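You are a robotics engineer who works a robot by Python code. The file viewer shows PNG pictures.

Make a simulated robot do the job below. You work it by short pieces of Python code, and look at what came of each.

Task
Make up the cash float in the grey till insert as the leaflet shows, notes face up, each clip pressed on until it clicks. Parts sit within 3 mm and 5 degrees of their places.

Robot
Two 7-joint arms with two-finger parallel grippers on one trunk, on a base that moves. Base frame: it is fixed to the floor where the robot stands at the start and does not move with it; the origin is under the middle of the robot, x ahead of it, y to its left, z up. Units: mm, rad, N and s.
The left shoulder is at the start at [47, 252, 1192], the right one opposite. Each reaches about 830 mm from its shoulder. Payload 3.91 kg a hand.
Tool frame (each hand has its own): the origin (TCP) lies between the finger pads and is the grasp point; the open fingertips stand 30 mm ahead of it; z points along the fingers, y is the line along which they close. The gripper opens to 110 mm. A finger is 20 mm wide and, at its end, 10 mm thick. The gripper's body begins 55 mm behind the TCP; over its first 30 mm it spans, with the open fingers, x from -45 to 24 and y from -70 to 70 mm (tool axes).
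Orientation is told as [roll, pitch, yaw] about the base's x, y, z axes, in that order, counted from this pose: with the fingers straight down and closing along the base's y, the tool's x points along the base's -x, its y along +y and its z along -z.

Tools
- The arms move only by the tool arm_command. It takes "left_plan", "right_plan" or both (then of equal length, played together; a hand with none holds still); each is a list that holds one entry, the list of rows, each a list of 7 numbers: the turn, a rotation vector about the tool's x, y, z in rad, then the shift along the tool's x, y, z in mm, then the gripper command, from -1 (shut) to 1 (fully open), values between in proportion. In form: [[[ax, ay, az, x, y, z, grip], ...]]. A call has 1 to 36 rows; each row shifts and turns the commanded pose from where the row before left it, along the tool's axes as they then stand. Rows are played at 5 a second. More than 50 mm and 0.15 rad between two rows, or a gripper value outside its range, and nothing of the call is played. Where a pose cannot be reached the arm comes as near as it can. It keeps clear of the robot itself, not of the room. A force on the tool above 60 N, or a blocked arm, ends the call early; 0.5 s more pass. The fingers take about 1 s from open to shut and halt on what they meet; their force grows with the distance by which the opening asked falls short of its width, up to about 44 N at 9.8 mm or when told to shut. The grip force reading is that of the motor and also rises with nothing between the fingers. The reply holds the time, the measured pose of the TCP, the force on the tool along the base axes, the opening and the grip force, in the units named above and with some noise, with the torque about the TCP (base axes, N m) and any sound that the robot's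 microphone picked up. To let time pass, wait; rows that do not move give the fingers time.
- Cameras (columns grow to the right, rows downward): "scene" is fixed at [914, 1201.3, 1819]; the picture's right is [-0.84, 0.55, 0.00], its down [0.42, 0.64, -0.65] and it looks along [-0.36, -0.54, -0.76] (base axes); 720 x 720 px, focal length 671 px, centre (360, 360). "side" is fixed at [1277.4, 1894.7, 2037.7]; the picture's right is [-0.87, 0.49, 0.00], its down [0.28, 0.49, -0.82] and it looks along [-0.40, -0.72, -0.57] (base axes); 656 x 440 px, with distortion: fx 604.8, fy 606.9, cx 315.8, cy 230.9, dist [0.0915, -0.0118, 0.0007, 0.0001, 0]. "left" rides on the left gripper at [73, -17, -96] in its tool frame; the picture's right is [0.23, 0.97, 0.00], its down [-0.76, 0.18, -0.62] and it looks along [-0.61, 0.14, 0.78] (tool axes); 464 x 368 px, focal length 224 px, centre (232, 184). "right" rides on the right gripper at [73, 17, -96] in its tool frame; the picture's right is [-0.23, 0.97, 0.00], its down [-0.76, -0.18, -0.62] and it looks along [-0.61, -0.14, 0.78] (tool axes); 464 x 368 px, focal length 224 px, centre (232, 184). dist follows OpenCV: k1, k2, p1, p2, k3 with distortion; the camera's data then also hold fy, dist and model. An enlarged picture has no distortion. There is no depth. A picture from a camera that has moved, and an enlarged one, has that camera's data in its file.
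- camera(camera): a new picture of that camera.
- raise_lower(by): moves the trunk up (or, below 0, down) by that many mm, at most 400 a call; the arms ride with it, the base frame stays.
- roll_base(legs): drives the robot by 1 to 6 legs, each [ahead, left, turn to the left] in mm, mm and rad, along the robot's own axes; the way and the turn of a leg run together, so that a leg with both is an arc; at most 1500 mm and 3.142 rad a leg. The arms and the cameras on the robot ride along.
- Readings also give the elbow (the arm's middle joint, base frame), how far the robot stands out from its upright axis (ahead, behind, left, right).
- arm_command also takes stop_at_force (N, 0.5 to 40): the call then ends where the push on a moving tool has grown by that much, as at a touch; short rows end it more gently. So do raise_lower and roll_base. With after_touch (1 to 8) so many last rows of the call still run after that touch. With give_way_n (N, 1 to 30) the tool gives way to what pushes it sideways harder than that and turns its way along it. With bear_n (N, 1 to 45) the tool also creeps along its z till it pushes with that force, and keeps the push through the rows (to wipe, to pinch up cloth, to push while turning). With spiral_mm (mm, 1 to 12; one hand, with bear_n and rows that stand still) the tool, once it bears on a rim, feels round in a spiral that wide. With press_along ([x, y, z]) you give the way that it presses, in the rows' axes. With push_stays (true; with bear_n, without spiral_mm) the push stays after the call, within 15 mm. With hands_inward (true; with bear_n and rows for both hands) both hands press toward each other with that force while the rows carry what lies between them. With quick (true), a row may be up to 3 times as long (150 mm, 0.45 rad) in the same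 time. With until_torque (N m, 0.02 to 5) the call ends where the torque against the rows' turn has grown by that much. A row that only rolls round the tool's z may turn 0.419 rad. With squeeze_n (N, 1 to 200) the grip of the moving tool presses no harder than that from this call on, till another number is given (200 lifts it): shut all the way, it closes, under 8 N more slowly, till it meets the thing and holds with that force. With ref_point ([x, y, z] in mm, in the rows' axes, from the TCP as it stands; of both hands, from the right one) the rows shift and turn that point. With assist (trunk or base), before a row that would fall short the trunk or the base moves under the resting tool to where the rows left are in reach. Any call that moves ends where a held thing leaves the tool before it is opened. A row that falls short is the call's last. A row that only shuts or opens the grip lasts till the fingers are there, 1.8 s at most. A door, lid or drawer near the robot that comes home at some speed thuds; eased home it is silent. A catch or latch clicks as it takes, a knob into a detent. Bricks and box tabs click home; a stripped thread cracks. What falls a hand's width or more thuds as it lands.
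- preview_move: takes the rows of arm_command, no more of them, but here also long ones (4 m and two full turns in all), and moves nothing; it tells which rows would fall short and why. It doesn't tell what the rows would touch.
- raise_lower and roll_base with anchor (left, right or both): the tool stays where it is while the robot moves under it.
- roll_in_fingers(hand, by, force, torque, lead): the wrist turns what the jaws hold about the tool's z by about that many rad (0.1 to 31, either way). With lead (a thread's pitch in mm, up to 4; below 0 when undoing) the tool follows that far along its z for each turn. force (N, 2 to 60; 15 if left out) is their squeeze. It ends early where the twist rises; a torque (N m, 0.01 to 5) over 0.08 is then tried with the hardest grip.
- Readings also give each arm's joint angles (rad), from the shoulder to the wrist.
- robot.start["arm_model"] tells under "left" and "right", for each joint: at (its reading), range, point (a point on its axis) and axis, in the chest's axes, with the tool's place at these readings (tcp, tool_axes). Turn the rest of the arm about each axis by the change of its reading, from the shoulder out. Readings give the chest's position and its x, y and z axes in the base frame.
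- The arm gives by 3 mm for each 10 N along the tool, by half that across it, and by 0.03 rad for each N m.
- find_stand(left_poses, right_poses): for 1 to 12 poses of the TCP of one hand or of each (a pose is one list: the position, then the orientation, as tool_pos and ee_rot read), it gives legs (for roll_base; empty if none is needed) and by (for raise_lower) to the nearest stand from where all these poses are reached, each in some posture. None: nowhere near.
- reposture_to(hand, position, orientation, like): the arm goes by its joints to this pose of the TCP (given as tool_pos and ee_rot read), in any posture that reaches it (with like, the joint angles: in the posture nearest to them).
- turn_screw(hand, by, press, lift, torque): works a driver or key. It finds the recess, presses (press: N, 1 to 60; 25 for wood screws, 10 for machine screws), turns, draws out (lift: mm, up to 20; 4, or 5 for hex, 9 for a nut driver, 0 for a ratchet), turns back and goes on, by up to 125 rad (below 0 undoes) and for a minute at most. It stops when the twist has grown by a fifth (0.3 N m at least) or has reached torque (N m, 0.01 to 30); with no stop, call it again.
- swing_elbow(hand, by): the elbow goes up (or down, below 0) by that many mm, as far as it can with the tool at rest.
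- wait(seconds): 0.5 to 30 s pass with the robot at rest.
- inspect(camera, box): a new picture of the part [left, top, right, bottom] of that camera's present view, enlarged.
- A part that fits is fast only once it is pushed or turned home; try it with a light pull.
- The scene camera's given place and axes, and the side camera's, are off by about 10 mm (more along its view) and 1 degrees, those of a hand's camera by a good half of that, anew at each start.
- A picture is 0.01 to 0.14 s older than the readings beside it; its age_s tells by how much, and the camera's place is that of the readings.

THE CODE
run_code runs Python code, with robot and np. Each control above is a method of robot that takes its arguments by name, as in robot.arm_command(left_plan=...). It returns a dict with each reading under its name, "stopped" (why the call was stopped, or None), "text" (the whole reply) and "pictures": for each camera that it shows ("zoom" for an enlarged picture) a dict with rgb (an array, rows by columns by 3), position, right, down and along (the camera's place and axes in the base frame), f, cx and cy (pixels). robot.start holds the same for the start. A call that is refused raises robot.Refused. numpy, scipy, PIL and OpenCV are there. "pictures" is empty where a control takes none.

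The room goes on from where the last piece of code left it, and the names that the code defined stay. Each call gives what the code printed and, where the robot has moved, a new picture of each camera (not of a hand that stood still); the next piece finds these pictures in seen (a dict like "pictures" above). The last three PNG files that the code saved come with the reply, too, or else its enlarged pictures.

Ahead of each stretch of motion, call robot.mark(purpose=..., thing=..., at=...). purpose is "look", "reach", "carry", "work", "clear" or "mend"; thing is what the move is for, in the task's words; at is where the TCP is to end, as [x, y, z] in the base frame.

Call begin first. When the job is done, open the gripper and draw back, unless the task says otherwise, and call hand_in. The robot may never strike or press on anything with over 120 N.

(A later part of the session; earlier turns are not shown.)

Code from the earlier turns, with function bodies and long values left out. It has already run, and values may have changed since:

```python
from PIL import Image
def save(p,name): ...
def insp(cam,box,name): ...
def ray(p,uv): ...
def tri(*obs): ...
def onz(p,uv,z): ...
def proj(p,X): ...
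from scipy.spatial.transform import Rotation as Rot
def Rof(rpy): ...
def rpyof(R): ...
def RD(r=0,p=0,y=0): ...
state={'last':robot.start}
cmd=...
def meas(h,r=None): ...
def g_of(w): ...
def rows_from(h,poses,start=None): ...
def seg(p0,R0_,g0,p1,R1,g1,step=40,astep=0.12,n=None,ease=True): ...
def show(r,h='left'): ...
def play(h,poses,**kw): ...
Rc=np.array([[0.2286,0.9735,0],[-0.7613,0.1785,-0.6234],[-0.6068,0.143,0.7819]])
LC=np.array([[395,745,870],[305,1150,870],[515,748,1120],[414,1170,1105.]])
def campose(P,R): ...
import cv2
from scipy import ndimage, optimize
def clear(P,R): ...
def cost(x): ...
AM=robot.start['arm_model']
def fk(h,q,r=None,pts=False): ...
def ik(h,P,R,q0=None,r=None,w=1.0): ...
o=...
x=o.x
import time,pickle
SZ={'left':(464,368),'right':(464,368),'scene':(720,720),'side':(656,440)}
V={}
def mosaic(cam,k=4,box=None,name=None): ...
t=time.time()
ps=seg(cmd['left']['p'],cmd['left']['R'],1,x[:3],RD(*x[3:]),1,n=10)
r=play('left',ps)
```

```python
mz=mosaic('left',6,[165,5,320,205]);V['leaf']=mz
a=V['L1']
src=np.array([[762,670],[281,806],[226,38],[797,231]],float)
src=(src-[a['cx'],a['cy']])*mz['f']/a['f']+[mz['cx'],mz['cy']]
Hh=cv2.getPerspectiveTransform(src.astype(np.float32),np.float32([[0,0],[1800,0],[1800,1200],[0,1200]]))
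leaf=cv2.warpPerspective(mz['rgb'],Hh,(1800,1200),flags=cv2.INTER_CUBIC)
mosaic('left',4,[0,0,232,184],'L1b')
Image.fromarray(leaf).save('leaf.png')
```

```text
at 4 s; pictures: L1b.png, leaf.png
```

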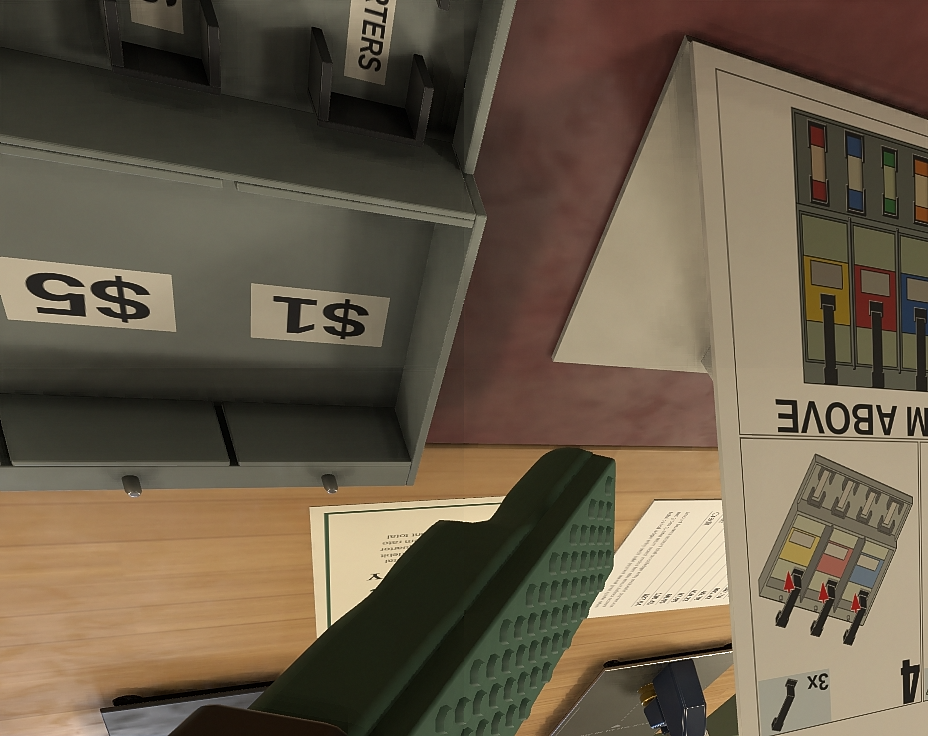

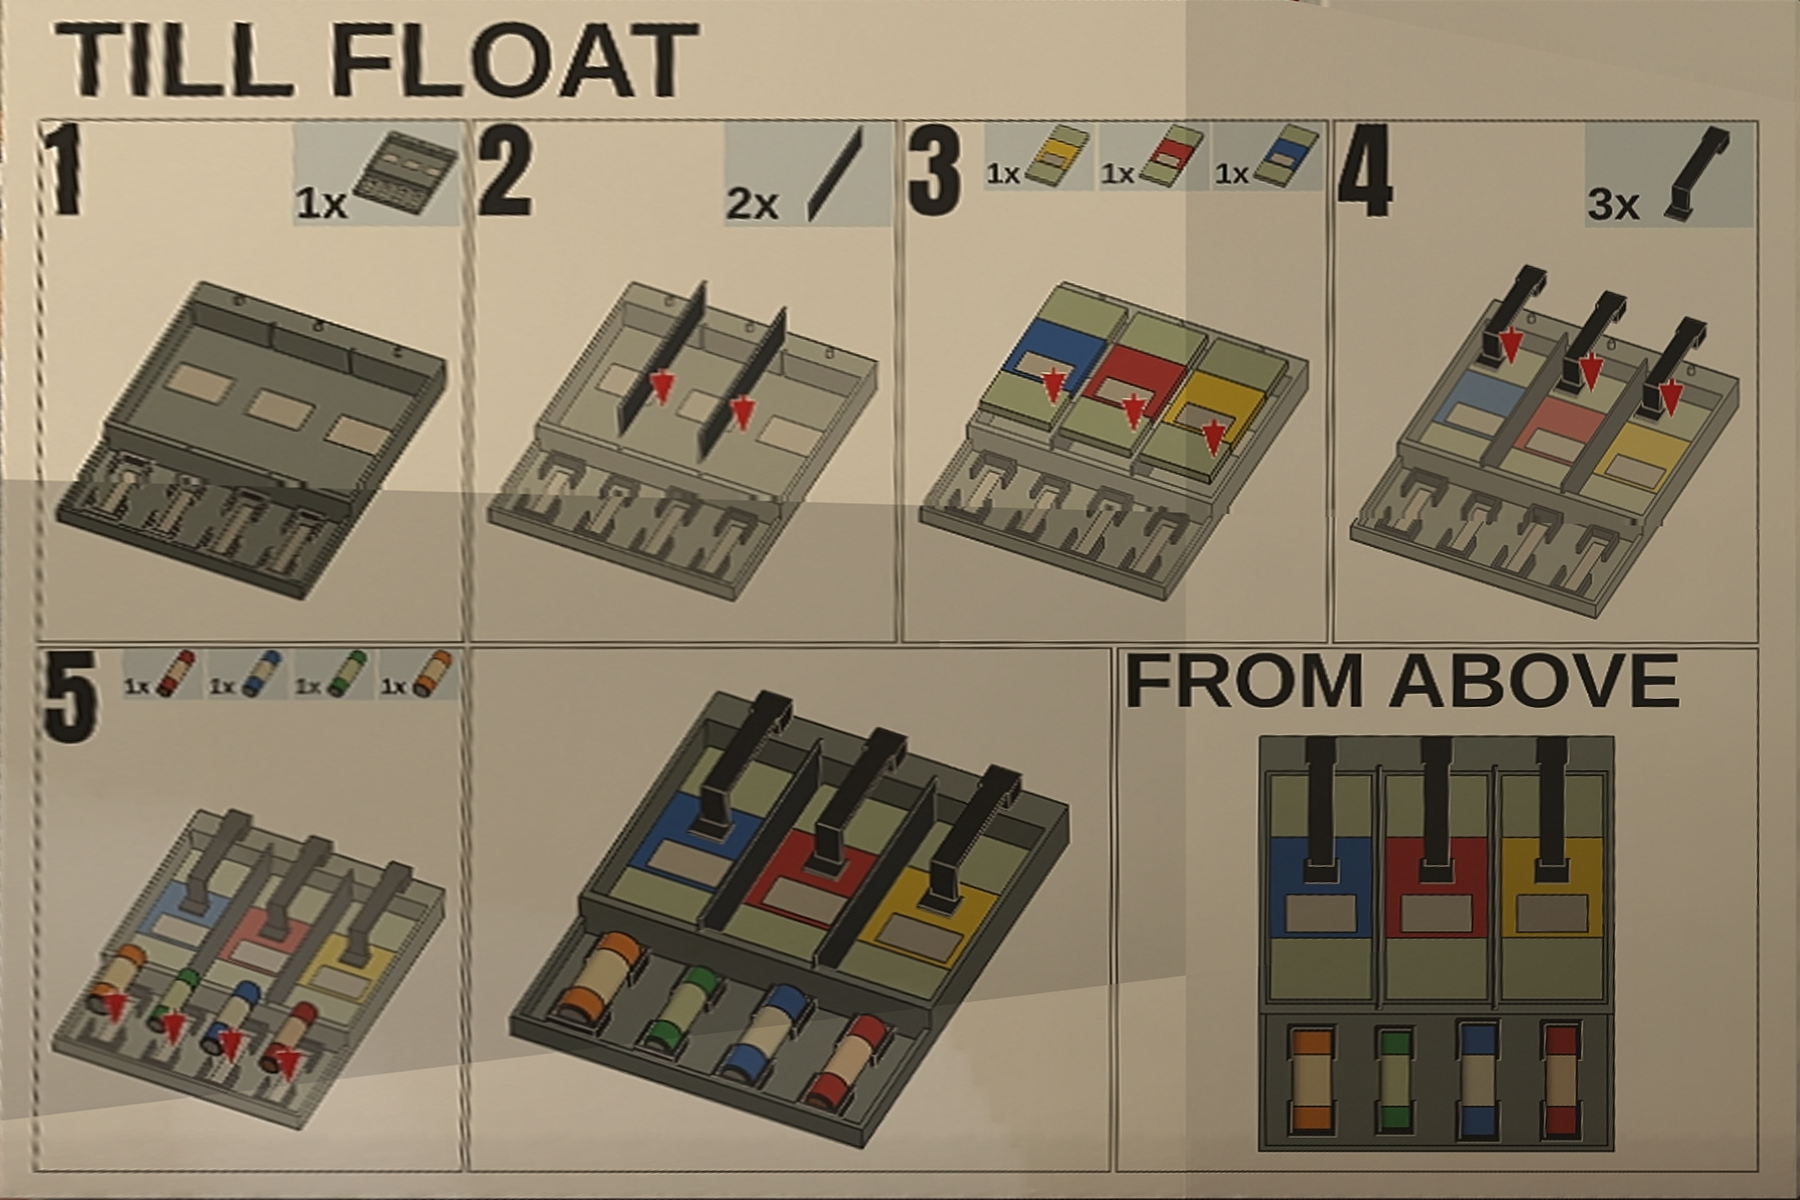

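```python
from PIL import ImageDraw
def crop(v,box,s=1,name='c.png',gain=1.0,gamma=1.0,pts=None,lines=None,grid=0):
    v=V[v] if isinstance(v,str) else v
    a=v['rgb'][box[1]:box[3],box[0]:box[2]].astype(float)
    a=(np.clip(a*gain/255,0,1)**gamma*255).astype(np.uint8)
    im=Image.fromarray(a).resize((int(a.shape[1]*s),int(a.shape[0]*s)),Image.BICUBIC);d=ImageDraw.Draw(im)
    T=lambda q:((q[0]-box[0])*s-0.5,(q[1]-box[1])*s-0.5)
    if grid:
        for u in range(-(-box[0]//grid)*grid,box[2],grid):
            d.line([T((u,box[1])),(T((u,0))[0],8)],fill=(255,255,0));d.text((T((u,0))[0]+2,8),str(u),fill=(255,255,0))
        for w in range(-(-box[1]//grid)*grid,box[3],grid):
            d.line([T((box[0],w)),(8,T((0,w))[1])],fill=(255,255,0));d.text((10,T((0,w))[1]-5),str(w),fill=(255,255,0))
    for q in (pts if pts is not None else []):
        u,w=T(q);d.line([(u-6,w),(u-2,w)],fill=(255,0,0));d.line([(u+2,w),(u+6,w)],fill=(255,0,0));d.line([(u,w-6),(u,w-2)],fill=(255,0,0));d.line([(u,w+2),(u,w+6)],fill=(255,0,0))
    for l in (lines if lines is not None else []): d.line([T(q) for q in l],fill=(255,0,255))
    if name: im.save(name)
    return im
crop('S0',[980,720,2300,1800],1.2,'a.png',gamma=0.75)
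crop('S0',[100,40,1560,1140],1.2,'b.png',gamma=0.75)
```

```text
at 4 s; pictures: a.png, b.png
```

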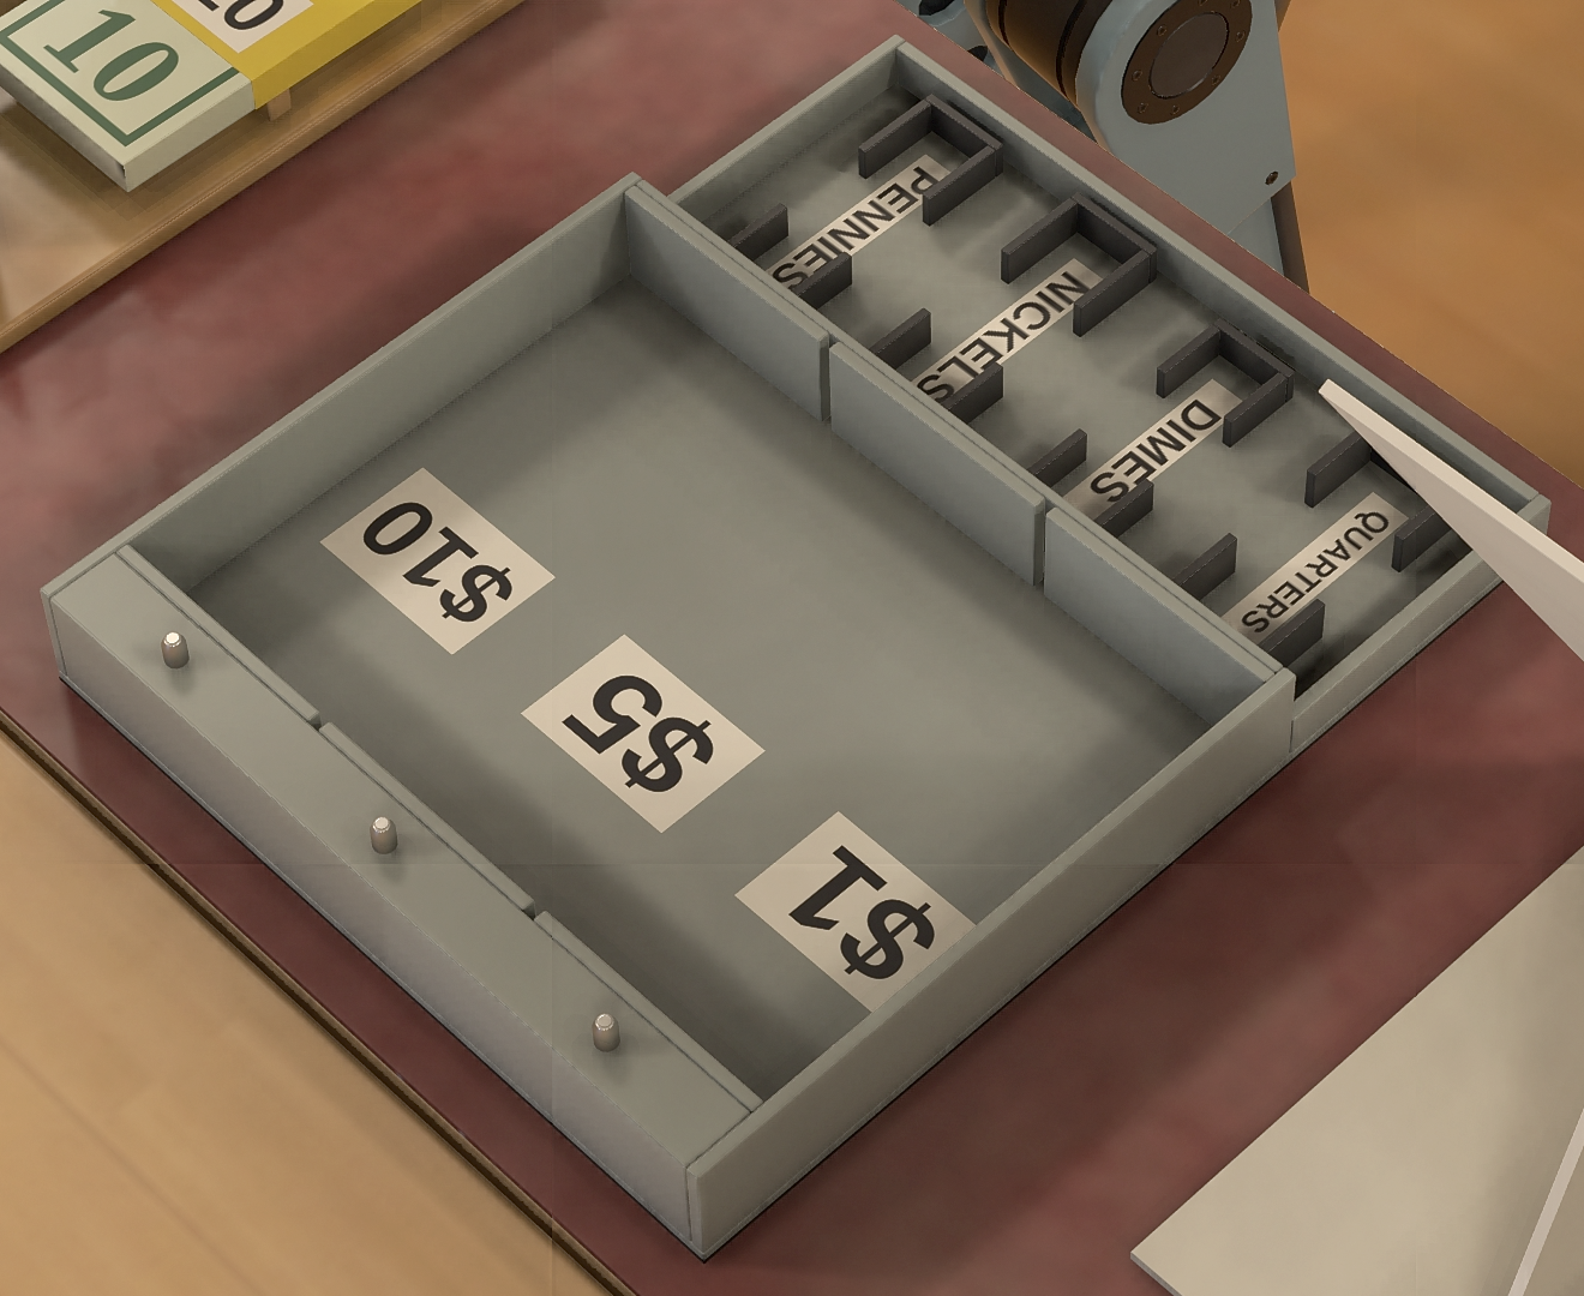

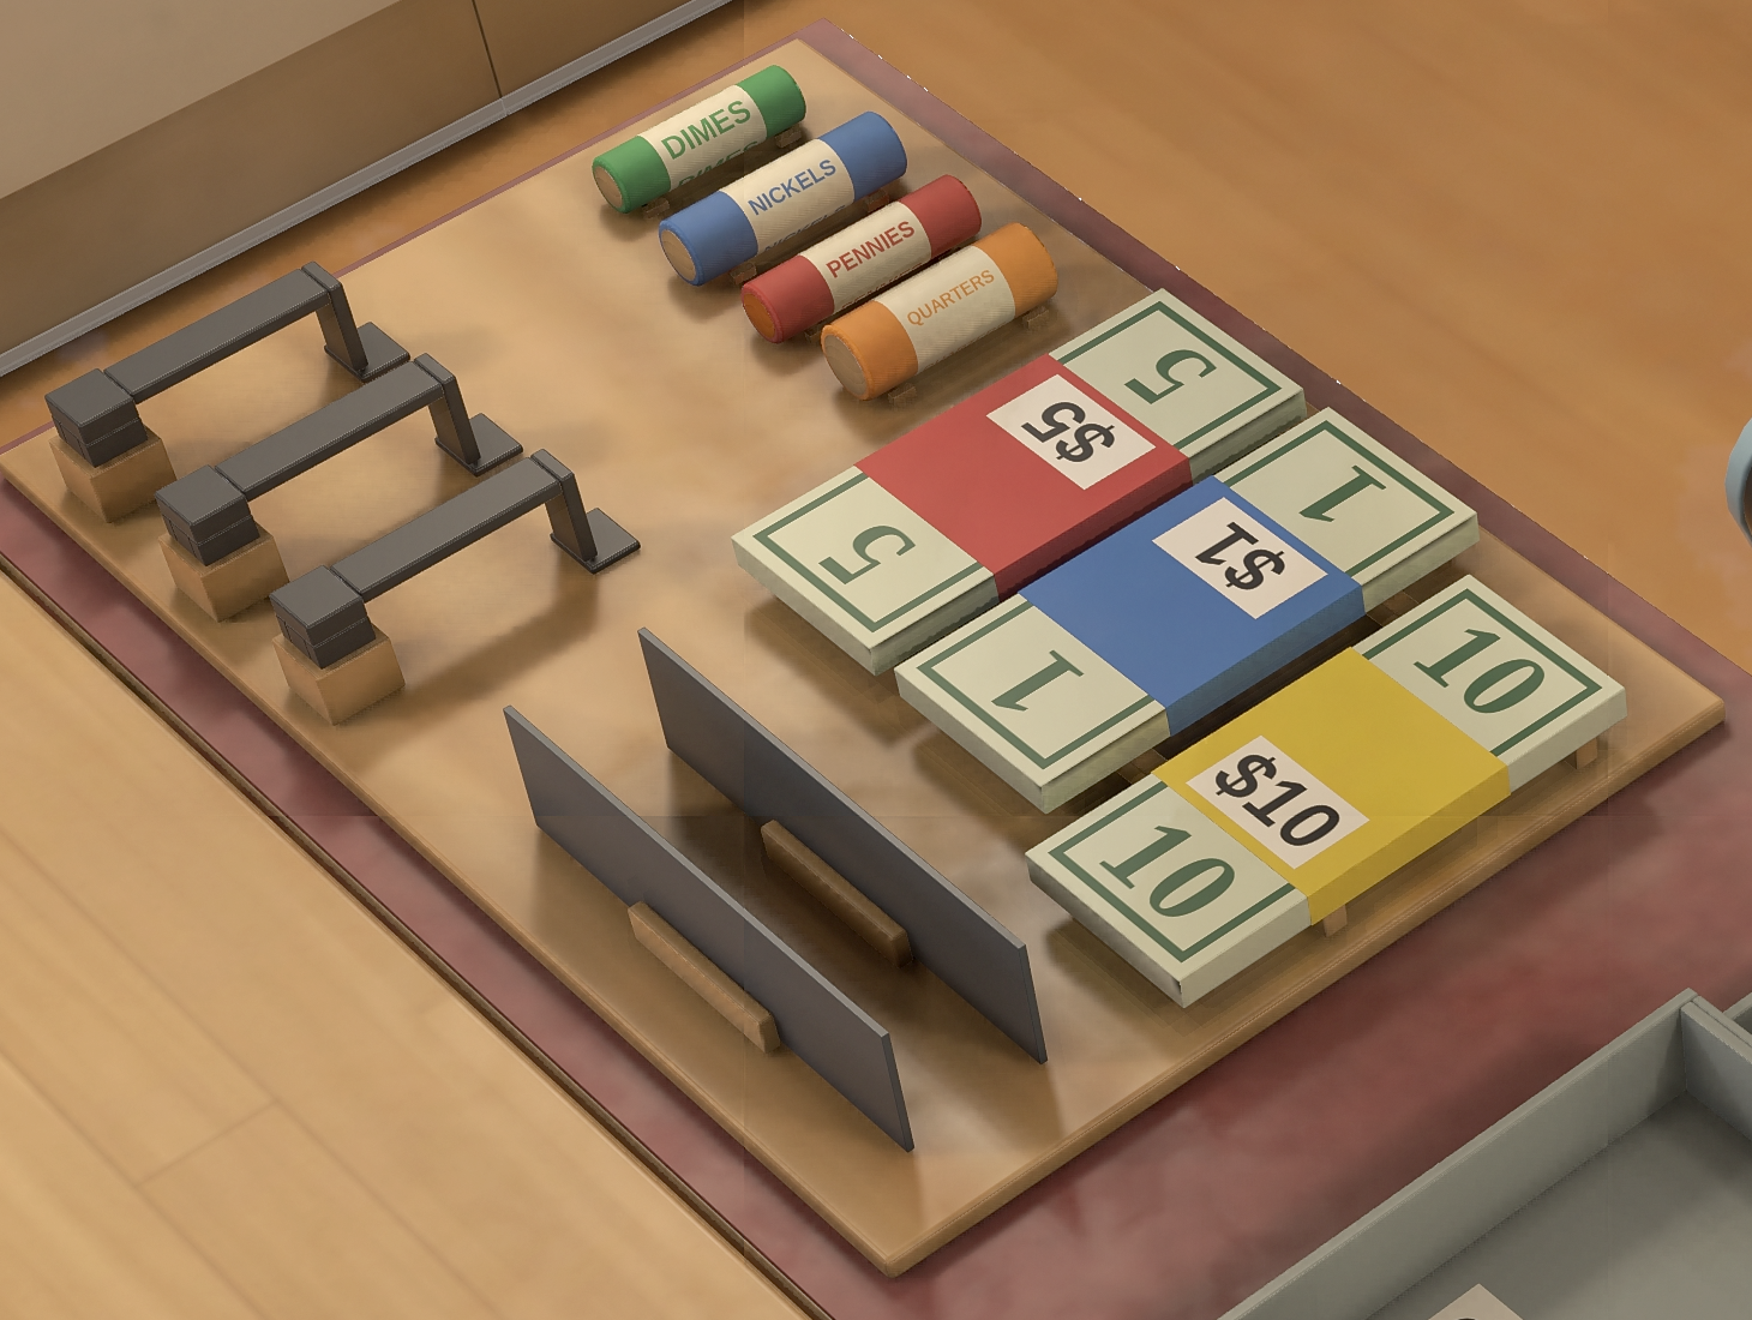

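```python
def camR(v): return np.array([v['right'],v['down'],v['along']]).T
for k,h in(('L0','left'),('L1b','left'),('R0','right')):
    v=V[k];p,R=meas(h,v['state']);print(k,R.T@(v['position']-p));print((R.T@camR(v)).T.round(4).tolist(), fk(h,v['state'][h+'_joint angles'],v['state'])[0]-p)
OB={}
def add(view,d,org=(0,0),s=1.0,sub=0):
    g=cv2.GaussianBlur(cv2.cvtColor(V[view]['rgb'],cv2.COLOR_RGB2GRAY),(0,0),0.8).astype(np.float32)
    for n,q in d.items():
        q=(np.array(q,float)+0.5)/s+org
        if sub:
            c=cv2.cornerSubPix(g,np.float32([[q-0.5]]),(sub,sub),(-1,-1),(3,40,0.01))[0,0]+0.5
            if np.linalg.norm(c-q)<2.5:q=c.astype(float)
        OB.setdefault(n,{})[view]=q
# corner names: n/f = near/far from robot, r/l = robot's right/left
add('S0',dict(i10nr=(423,468),i10nl=(555,577),i10fl=(451,654),i10fr=(320,541),i5nr=(625,634),i5nl=(766,750),i5fl=(661,833),i5fr=(521,713),i1nr=(838,811),i1fr=(735,894)),(980,720),1.2,6)
add('S0',dict(pin10=(173,638),pin5=(382,824),pin1=(604,1021),cnr=(897,35),cnl=(1551,498),nnr=(636,172),nnl=(1296,677),nfl=(703,1177),nfr=(41,591),stand=(1131,1253)),(980,720),1.2)
add('S0',dict(l10nr=(1262,736),l10nl=(1369,820),l10fl=(1296,869),l10fr=(1189,782),l1nr=(1222,494),l1nl=(1327,574),l1fl=(1257,618),l1fr=(1152,538),l5nr=(1059,375),l5nl=(1153,450),l5fl=(1083,490),l5fr=(986,413)),(100,40),1.2,6)
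add('S0',dict(b10nr=(1467,574),b10nl=(1625,688),b10fl=(1180,980),b10fr=(1027,855),b1nr=(1327,407),b1nl=(1477,515),b1fl=(1043,787),b1fr=(896,668),b5nr=(1161,289),b5nl=(1303,391),b5fl=(871,650),b5fr=(732,539),tnl=(1724,703),tnr=(798,39),tfl=(890,1262),
  d1r=(642,629),d1l=(1022,947),d2r=(507,707),d2l=(885,1036)),(100,40),1.2)
add('L0',dict(i10nr=(1078,752),i10nl=(1169,757),i10fl=(1157,803),i10fr=(1067,799),i5nr=(1218,758),i5fr=(1201,804),l10nr=(731,646),l10nl=(833,651),l10fl=(833,697),l10fr=(736,692)),sub=5)
add('L0',dict(cnr=(1109,397),cnl=(1688,443),nnr=(1082,642),nnl=(1592,667),stand=(1562,822),b10nr=(691,467),b10nl=(858,475),b10fl=(854,772),b10fr=(723,766),b1nr=(464,406),b1nl=(641,416),b1fl=(684,736),b1fr=(547,730),b5nr=(257,395),b5nl=(440,404),tnl=(877,378)))
add('L1b',dict(i5nl=(172,274),i5fl=(176,332),i5fr=(5,319),i1nr=(251,284),i1nl=(390,298),i1fl=(382,347),i1fr=(251,337)),sub=4)
add('L1b',dict(nnl=(487,217),nfl=(417,484),pin5=(134,492),pin1=(333,489),stand=(553,359)))
add('R0',dict(l10nr=(1119,379),l10nl=(1236,339),l10fl=(1228,396),l10fr=(1118,434),l1nr=(910,339),l1nl=(1026,294),l1fl=(1027,353),l1fr=(920,395),l5nr=(733,407),l5nl=(836,367),l5fl=(846,421),l5fr=(745,460)),sub=5)
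add('R0',dict(b10nr=(1097,191),b10nl=(1289,113),b10fl=(1243,479),b10fr=(1092,527),b1nr=(871,236),b1nl=(1048,163),b1fl=(1053,508),b5nr=(688,314),b5nl=(844,249),b5fr=(760,607),tnl=(1277,11),tnr=(264,456),d1l=(1221,568),d2l=(1214,637)))
CAL={c:np.zeros(6) for c in('left','right','scene','side')}
def cv(view,cal=None,dv=None):
    v=V[view] if isinstance(view,str) else view
    c=(cal or CAL)[v['cam']];R=camR(v);U,_,Wt=np.linalg.svd(R);R=U@Wt
    if dv is None: dv=v.get('dv',np.zeros(6))
    c=c+dv
    p=v['position']+R@c[:3];R=R@Rot.from_rotvec(c[3:]).as_matrix()
    return dict(position=p,right=R[:,0],down=R[:,1],along=R[:,2],f=v['f'],cx=v['cx'],cy=v['cy'])
def BA(extra=None,verbose=True,sv=(0.4,0.001)):
    names=[n for n in OB if len(OB[n])>1];views=sorted({v for n in names for v in OB[n]})
    cams=['left','right','scene','side']
    X0=np.array([tri(*[(cv(v),q) for v,q in OB[n].items()])[0] for n in names])
    idx={v:[i for i,n in enumerate(names) if v in OB[n]] for v in views}
    uv={v:np.array([OB[names[i]][v] for i in idx[v]]) for v in views}
    def unpack(x):
        cal={c:x[6*i:6*i+6]*[1,1,1,1e-3,1e-3,1e-3] for i,c in enumerate(cams)}
        dv={v:x[24+6*i:30+6*i]*[1,1,1,1e-3,1e-3,1e-3] for i,v in enumerate(views)}
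        return cal,dv,x[24+6*len(views):].reshape(-1,3)
    def f(x):
        cal,dv,X=unpack(x);res=[]
        for v in views:
            res.append((proj(cv(v,cal,dv[v]),X[idx[v]])-uv[v]).ravel()/0.8)
            k=1 if V[v]['cam'] in('left','right') else 0.01
            res.append(dv[v]/np.array([sv[0]]*3+[sv[1]]*3)/k)
        for c in cams:
            k=1 if c in('scene','side') else 0.55
            res.append(cal[c]/(k*np.array([8,8,14,.014,.014,.014])))
        if extra: res.append(extra(dict(zip(names,X)),cal))
        return np.concatenate(res)
    x0=np.r_[np.concatenate([CAL[c]*[1,1,1,1e3,1e3,1e3] for c in cams]),np.zeros(6*len(views)),X0.ravel()]
    s=optimize.least_squares(f,x0,loss='soft_l1',f_scale=2.0,max_nfev=40)
    cal,dv,X=unpack(s.x);CAL.update(cal)
    C=np.linalg.pinv(s.jac.T@s.jac);sd=np.sqrt(np.diag(C))
    for v in views: V[v]['dv']=dv[v]
    if verbose:
        for i,c in enumerate(cams[:3]): print(c,cal[c][:3],np.degrees(cal[c][3:]),'sd',sd[6*i:6*i+3],np.degrees(sd[6*i+3:6*i+6]/1e3))
        for v in views:
            e=np.linalg.norm(proj(cv(v),X[idx[v]])-uv[v],axis=1);print(v,'rms',round(float(np.sqrt((e**2).mean())),2),'dv',dv[v][:3],dv[v][3:]*1e3,[(names[i],round(float(q),1)) for i,q in zip(idx[v],e) if q>2.2])
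    return dict(zip(names,X)),dict(zip(names,sd[24+6*len(views):].reshape(-1,3)))
PT,SD=BA()
for n in PT: print(n,PT[n],SD[n])
```

```text
L0 [ 73.32 -18.72 -93.88]
[[0.2276, 0.9737, -0.0015], [-0.7615, 0.1771, -0.6236], [-0.6069, 0.1432, 0.7818]] [ 0.88 -0.35 -1.99]
L1b [ 72.93 -16.42 -95.64]
[[0.2273, 0.9739, 0.0011], [-0.7627, 0.1787, -0.6217], [-0.6055, 0.1404, 0.7834]] [ 0.04 -1.23  0.66]
R0 [ 72.4   18.01 -96.61]
[[-0.2287, 0.9735, -0.0016], [-0.7616, -0.18, -0.6225], [-0.6063, -0.141, 0.7827]] [ 1.79  1.4  -0.73]
left [-1.18  5.9  -8.47] [ 0.11 -0.32 -0.4 ] sd [2.48 2.87 1.48] [0.23 0.24 0.16]
right [-1.09 -1.59 -9.15] [-0.39 -0.05 -0.63] sd [2.89 3.29 2.24] [0.26 0.28 0.19]
scene [20.76 -2.37 -8.28] [-0.03 -0.09  1.74] sd [5.34 4.99 8.48] [0.26 0.2  0.22]
L0 rms 1.23 dv [0.03 0.08 0.03] [ 0.54  0.31 -0.12] [('nnr', 2.5), ('b5nl', 4.1), ('tnl', 2.3)]
L1b rms 0.6 dv [-0.03 -0.04 -0.05] [-0.5  -0.4   0.01] []
R0 rms 0.82 dv [-0.01 -0.01 -0.02] [-0.1  -0.01 -0.15] []
S0 rms 0.68 dv [ 0. -0. -0.] [-0. -0.  0.] []
i10nr [579.63 497.39 884.95] [3.88 3.42 3.95]
i10nl [570.61 546.01 884.09] [3.9  3.56 3.93]
i10fl [603.94 551.92 884.17] [4.07 3.61 3.93]
i10fr [612.9  502.94 884.71] [4.05 3.46 3.95]
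i5nr [566.07 570.74 883.88] [3.91 3.65 3.92]
i5nl [557.16 620.18 883.89] [3.92 3.83 3.91]
i5fl [590.49 626.08 883.93] [4.08 3.88 3.93]
i5fr [599.44 576.44 883.95] [4.06 3.68 3.93]
i1nr [552.61 645.03 883.83] [3.93 3.95 3.9 ]
i1fr [586.   651.02 884.01] [4.1  3.99 3.93]
pin5 [654.09 612.14 923.49] [4.34 3.77 3.75]
pin1 [640.78 686.37 923.58] [4.39 4.08 3.77]
cnr [399.75 446.77 891.46] [3.12 3.1  4.  ]
cnl [361.35 676.2  896.46] [3.2  4.1  3.83]
nnr [495.35 467.45 915.35] [3.44 3.17 3.79]
nnl [455.08 693.99 914.84] [3.55 4.11 3.65]
nfl [642.28 728.18 916.14] [4.48 4.31 3.83]
stand [565.3  780.88 881.84] [4.22 4.67 3.95]
l10nr [538.12 315.5  909.87] [3.5  2.97 3.97]
l10nl [530.09 360.78 909.68] [3.49 2.98 3.92]
l10fl [555.63 365.27 909.81] [3.6  3.02 3.91]
l10fr [563.37 320.11 910.15] [3.61 3.01 3.96]
l1nr [499.43 223.82 909.77] [3.33 2.96 4.12]
l1nl [491.19 269.23 909.54] [3.31 2.91 4.05]
l1fl [516.83 273.89 909.73] [3.4  2.95 4.04]
l1fr [525.3  229.62 910.91] [3.42 3.   4.09]
l5nr [513.21 147.88 910.07] [3.37 3.13 4.25]
l5nl [505.74 193.53 909.04] [3.35 3.02 4.18]
l5fl [530.65 198.07 910.15] [3.43 3.05 4.15]
l5fr [538.91 152.62 910.41] [3.46 3.17 4.23]
b10nr [458.76 291.66 908.66] [3.21 2.85 4.04]
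b10nl [446.95 356.58 908.44] [3.19 2.89 3.96]
b10fl [599.65 383.2  909.74] [3.82 3.1  3.89]
b10fr [611.14 318.79 909.47] [3.82 3.09 3.96]
b1nr [455.34 205.71 908.25] [3.19 2.91 4.19]
b1nl [443.82 271.32 907.98] [3.16 2.84 4.09]
b1fl [596.02 298.34 909.63] [3.74 3.07 3.99]
b1fr [607.63 233.57 910.24] [3.75 3.17 4.08]
b5nr [469.01 130.49 909.03] [3.24 3.1  4.33]
b5nl [457.56 195.38 907.84] [3.2  2.93 4.22]
b5fr [621.93 157.99 909.98] [3.8  3.34 4.21]
tnl [416.22 357.01 886.01] [3.15 2.92 4.13]
tnr [495.05 -75.63 888.03] [3.46 4.01 4.94]
d1l [634.07 369.73 931.83] [3.94 3.08 3.79]
d2l [676.49 377.61 932.21] [4.17 3.15 3.81]
at 4 s; pictures: none, as the robot has not moved
```

```python
def toolcam(cal,h='left'):
    Rn=Rc.T if h=='left' else (Rc*[[-1,1,1],[1,-1,1],[1,-1,1]]).T
    U,_,Wt=np.linalg.svd(Rn);Rn=U@Wt
    p=np.array([73,-17 if h=='left' else 17,-96.])+Rn@cal[:3];R=Rn@Rot.from_rotvec(cal[3:]).as_matrix()
    return dict(position=p,right=R[:,0],down=R[:,1],along=R[:,2])
FT=np.array([[10,-54.9,30],[-10,-54.9,30],[10,54.9,30],[-10,54.9,30],[10,-54.9,0],[-10,-54.9,0],[10,54.9,0],[-10,54.9,0],[10,-64.9,30],[10,64.9,30]])
v=V['L0']
for cal in(np.zeros(6),CAL['left']):
    c=dict(toolcam(cal),f=v['f'],cx=v['cx'],cy=v['cy']);print(c['position'],proj(c,FT).round(0).tolist())
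crop('L0',[400,420,700,720],3,'a.png',gamma=0.6,pts=proj(c,FT),grid=20)
crop('L0',[1190,580,1490,880],3,'b.png',gamma=0.6,pts=proj(c,FT),grid=20)
```

```text
[ 73. -17. -96.] [[577.0, 481.0], [578.0, 598.0], [1267.0, 628.0], [1215.0, 722.0], [501.0, 581.0], [510.0, 710.0], [1332.0, 743.0], [1265.0, 843.0], [506.0, 466.0], [1323.0, 640.0]]
[  73.38  -18.3  -106.3 ] [[614.0, 459.0], [612.0, 570.0], [1262.0, 603.0], [1213.0, 695.0], [549.0, 546.0], [552.0, 670.0], [1320.0, 707.0], [1258.0, 804.0], [548.0, 444.0], [1315.0, 615.0]]
at 4 s; pictures: a.png, b.png
```

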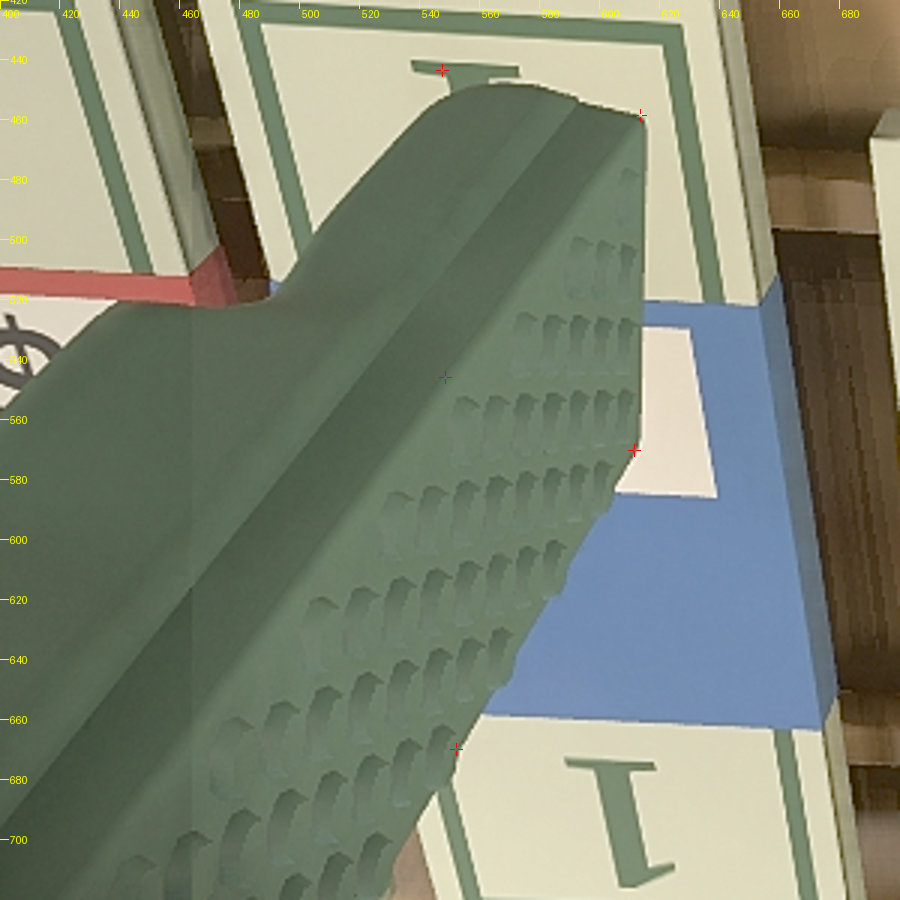

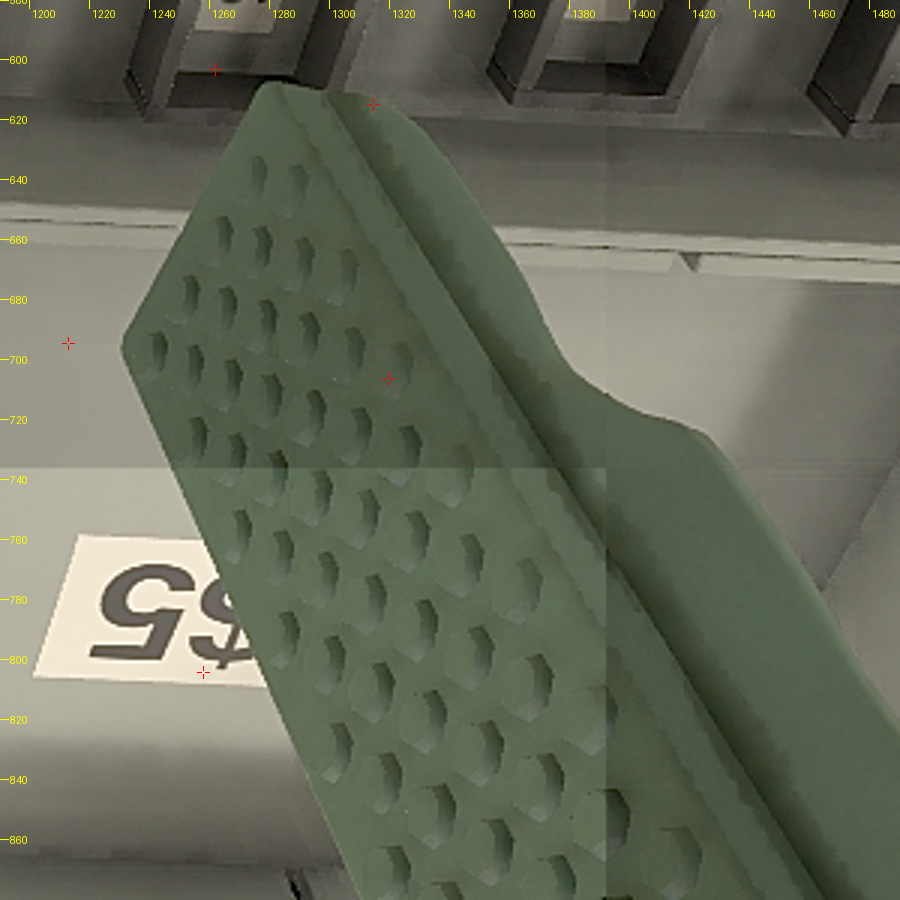

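```python
FO={'left':np.array([[616,459],[614,568],[1279,606],[1230,696]],float),'right':np.array([[151,641],[196,726],[823,508],[820,614]],float)}
FV={'left':'L0','right':'R0'}
LEVEL=[['i10nr','i10nl','i10fl','i10fr','i5nr','i5nl','i5fl','i5fr','i1nr','i1nl','i1fl','i1fr'],['pin10','pin5','pin1'],['nnr','nnl','nfl','nfr'],
 [a+b for a in('l10','l1','l5') for b in('nr','nl','fl','fr')],['tnl','tnr','tfl'],['d1l','d2l','d1r','d2r']]
def extra(X,cal):
    res=[]
    for h in('left','right'):
        v=V[FV[h]];c=dict(toolcam(cal[h],h),f=v['f'],cx=v['cx'],cy=v['cy'])
        res.append(((proj(c,FT[:4])-FO[h])/2.0).ravel())
    for g in LEVEL:
        z=np.array([X[n][2] for n in g if n in X])
        if len(z)>1: res.append((z-z.mean())/0.2)
    return np.concatenate(res)
for n in('cnr',): OB[n].pop('L0',None)
OB['b5nl'].pop('L0')
PT,SD=BA(extra)
for h in('left','right'):
    v=V[FV[h]];c=dict(toolcam(CAL[h],h),f=v['f'],cx=v['cx'],cy=v['cy']);print(h,c['position'],(proj(c,FT[:4])-FO[h]).round(1).tolist())
for n in PT: print(n,PT[n],SD[n])
```

```text
left [-2.84  5.73 -5.18] [ 0.32 -0.34 -0.22] sd [0.4  0.42 0.44] [0.13 0.12 0.09]
right [-2.61 -2.25 -4.54] [-0.17  0.03 -0.51] sd [0.42 0.51 0.46] [0.17 0.13 0.09]
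scene [12.64  2.55 -8.62] [0.06 0.24 1.53] sd [3.13 2.5  3.69] [0.11 0.14 0.11]
L0 rms 1.05 dv [0.43 0.14 0.06] [ 0.28  2.44 -0.  ] [('nnr', 2.5), ('tnl', 2.6)]
L1b rms 0.78 dv [-0.26 -0.18 -0.35] [-0.06 -2.09  0.12] []
R0 rms 0.84 dv [-0.04  0.16 -0.1 ] [-0.12 -0.08  0.05] []
S0 rms 0.73 dv [ 0.  0. -0.] [0. 0. 0.] []
left [  71.13  -19.48 -103.63] [[0.8, -1.4], [0.6, 4.1], [-0.4, -2.3], [-2.1, 1.0]]
right [ 78.07  15.51 -98.15] [[-0.3, -2.3], [2.4, 3.5], [-0.9, -3.5], [-0.5, 1.9]]
i10nr [581.18 497.29 880.22] [1.23 0.96 1.26]
i10nl [572.26 546.29 880.09] [1.23 1.04 1.26]
i10fl [605.68 552.23 880.08] [1.32 1.06 1.26]
i10fr [614.57 503.02 880.15] [1.32 0.97 1.26]
i5nr [567.75 571.11 880.07] [1.24 1.09 1.26]
i5nl [558.91 620.67 880.17] [1.23 1.18 1.26]
i5fl [592.3  626.55 880.11] [1.32 1.21 1.26]
i5fr [601.23 576.85 880.07] [1.31 1.1  1.26]
i1nr [554.35 645.53 880.15] [1.24 1.24 1.25]
i1fr [587.8  651.5  880.14] [1.33 1.27 1.26]
pin5 [656.27 612.56 919.4 ] [1.48 1.2  1.19]
pin1 [642.92 686.75 919.43] [1.51 1.37 1.19]
cnl [362.71 676.75 893.87] [0.85 1.38 1.23]
nnr [496.9  467.61 911.73] [1.   0.89 1.17]
nnl [456.8  694.52 911.81] [1.04 1.34 1.16]
nfl [644.36 728.54 911.84] [1.54 1.47 1.17]
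stand [567.11 781.48 878.21] [1.41 1.66 1.26]
l10nr [539.55 315.12 905.25] [1.04 0.57 1.24]
l10nl [531.55 360.53 905.25] [1.03 0.61 1.24]
l10fl [557.16 365.03 905.25] [1.09 0.63 1.24]
l10fr [564.86 319.71 905.3 ] [1.12 0.6  1.24]
l1nr [500.67 223.24 905.22] [0.97 0.56 1.23]
l1nl [492.46 268.76 905.2 ] [0.94 0.55 1.23]
l1fl [518.17 273.42 905.21] [1.   0.57 1.23]
l1fr [526.58 228.83 905.46] [1.03 0.63 1.24]
l5nr [514.39 147.13 905.22] [1.02 0.63 1.23]
l5nl [507.01 193.03 905.02] [1.01 0.6  1.24]
l5fl [531.93 197.4  905.25] [1.04 0.59 1.23]
l5fr [540.17 151.81 905.27] [1.08 0.64 1.23]
b10nr [459.94 291.28 904.39] [0.87 0.52 1.26]
b10nl [448.18 356.35 904.41] [0.85 0.57 1.28]
b10fl [601.32 382.99 905.04] [1.22 0.69 1.3 ]
b10fr [612.77 318.41 904.51] [1.23 0.65 1.29]
b1nr [456.39 205.11 903.75] [0.86 0.54 1.26]
b1nl [444.93 270.89 903.72] [0.84 0.52 1.26]
b1fl [597.59 297.91 904.68] [1.19 0.63 1.29]
b1fr [609.14 232.91 904.99] [1.21 0.71 1.35]
b5nr [469.98 129.74 904.26] [0.92 0.66 1.29]
b5nl [458.68 194.44 903.8 ] [0.89 0.54 1.26]
b5fr [623.42 157.22 904.51] [1.28 0.74 1.29]
tnl [417.31 356.87 882.27] [0.85 0.59 1.37]
tnr [495.84 -76.93 882.38] [1.14 1.2  1.4 ]
d1l [635.98 369.48 927.03] [1.3  0.75 1.27]
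d2l [678.46 377.34 927.08] [1.42 0.82 1.28]
at 4 s; pictures: none, as the robot has not moved
```

```python
def yawof(a,b): d=PT[a]-PT[b];return np.degrees(np.arctan2(d[1],d[0]))
print(yawof('i1fr','i10fr')-90,yawof('i1nr','i10nr')-90,yawof('nnl','nnr')-90,yawof('nfl','cnl'),yawof('tnl','tnr')-90,yawof('b10fl','b10nl'),yawof('b1fl','b1nl'),yawof('b5fr','b5nr'))
YAW=10.25;O=np.r_[PT['pin5'][:2],0]
def RZ(a): return Rot.from_euler('z',a,degrees=True).as_matrix()
def toI(X): return (np.array(X)-O)@RZ(YAW)
def toW(X): return np.array(X,float)@RZ(YAW).T+O
sa=lambda q:(np.array(q)+.5)/1.2+(980,720)
sb=lambda q:(np.array(q)+.5)/1.2+(100,40)
def Z(view,q,z): return toI(onz(cv(view),q,z))
def zbelow(view,q,X):
    o,d=ray(cv(view),q);t=((X[:2]-o[:2])@d[:2])/(d[:2]@d[:2]);return o[2]+t*d[2]
zt=911.8
for n,q in dict(nnr=(636,172),nnl=(1296,677),nfl=(703,1177),nfr=(41,591),in_nr=(626,194),in_nl=(1272,681),in_fr=(131,545),in_fl=(762,1102),
   slot1n_a=(820,341),slot1n_b=(831,349),slot2n_a=(1033,505),slot2n_b=(1044,513),slot1f_a=(320,714),slot1f_b=(331,724),slot2f_a=(535,905),slot2f_b=(546,913)).items(): print(n,Z('S0',sa(q),zt))
for n in('pin10','pin5','pin1'): print(n,Z('S0',OB[n]['S0'],919.4))
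print('table',zbelow('S0',sa((705,1259)),onz(cv('S0'),sa((703,1177)),zt)))
for n in PT:
    if n[0] in 'bdtc': print(n,toI(PT[n]))
print('bundle bottom',zbelow('S0',sb((1184,1007)),PT['b10fl']),zbelow('S0',sb((1045,814)),PT['b1fl']),zbelow('S0',sb((1627,716)),PT['b10nl']))
for n in('d1r','d1l','d2r','d2l'): print(n,Z('S0',OB[n]['S0'],927))
print('div bottom',zbelow('S0',sb((1044,1063)),PT['d1l']),zbelow('S0',sb((910,1151)),PT['d2l']))
print('b5fl',Z('S0',OB['b5fl']['S0'],904.5),Z('S0',OB['b5nl']['S0'],904.5))
crop('S0',[1620,960,1900,1240],4,'a.png',gamma=0.75,grid=20)
crop('S0',[1200,1280,1540,1620],3.3,'b.png',gamma=0.75,grid=20)
crop('S0',[300,380,680,680],3.5,'c.png',gamma=0.6,grid=20)
```

```text
10.220699127891933 10.258928220703822 10.021309944983301 10.417908855148568 10.260019587458629 9.869493318856708 10.036534507671872 10.15699427781073
nnr [-182.7 -113.8  911.8]
nnl [-181.91  116.31  911.8 ]
nfl [  8.92 116.09 911.8 ]
nfr [  10.21 -114.71  911.8 ]
in_nr [-175.68 -109.96  911.8 ]
in_nl [-177.08  113.09  911.8 ]
in_fr [ -13.85 -110.36  911.8 ]
in_fl [-13.2  111.44 911.8 ]
slot1n_a [-175.96  -38.61  911.8 ]
slot1n_b [-176.05  -34.76  911.8 ]
slot2n_a [-175.66   35.99  911.8 ]
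slot2n_b [-175.75   39.63  911.8 ]
slot1f_a [-13.23 -38.99 911.8 ]
slot1f_b [-13.17 -34.93 911.8 ]
slot2f_a [-12.8   37.07 911.8 ]
slot2f_b [-13.1   40.47 911.8 ]
pin10 [ -0.14 -75.84 919.4 ]
pin5 [  0.02  -0.12 919.4 ]
pin1 [  0.09  75.17 919.4 ]
table 877.1132268701222
cnl [-277.45  115.4   893.87]
b10nr [-250.36 -281.22  904.39]
b10nl [-250.36 -215.09  904.41]
b10fl [ -94.92 -216.13  905.04]
b10fr [ -95.15 -281.72  904.51]
b1nr [-269.18 -365.38  903.75]
b1nl [-268.76 -298.61  903.72]
b1fl [-113.73 -299.19  904.68]
b1fr [-113.93 -365.2   904.99]
b5nr [-269.23 -441.97  904.26]
b5nl [-268.83 -376.28  903.8 ]
b5fr [-113.35 -442.22  904.51]
tnl [-280.64 -209.08  882.27]
tnr [-280.56 -649.94  882.38]
d1l [ -63.22 -235.59  927.03]
d2l [ -20.01 -235.41  927.08]
bundle bottom 894.6993280419558 894.4561486194063 893.844868486273
d1r [ -63.33 -405.3   927.  ]
d1l [ -63.09 -235.74  927.  ]
d2r [ -20.15 -405.7   927.  ]
d2l [ -19.89 -235.76  927.  ]
div bottom 883.1679822209423 883.6987947929598
b5fl [-113.66 -376.32  904.5 ] [-268.41 -375.53  904.5 ]
at 4 s; pictures: a.png, b.png, c.png
```

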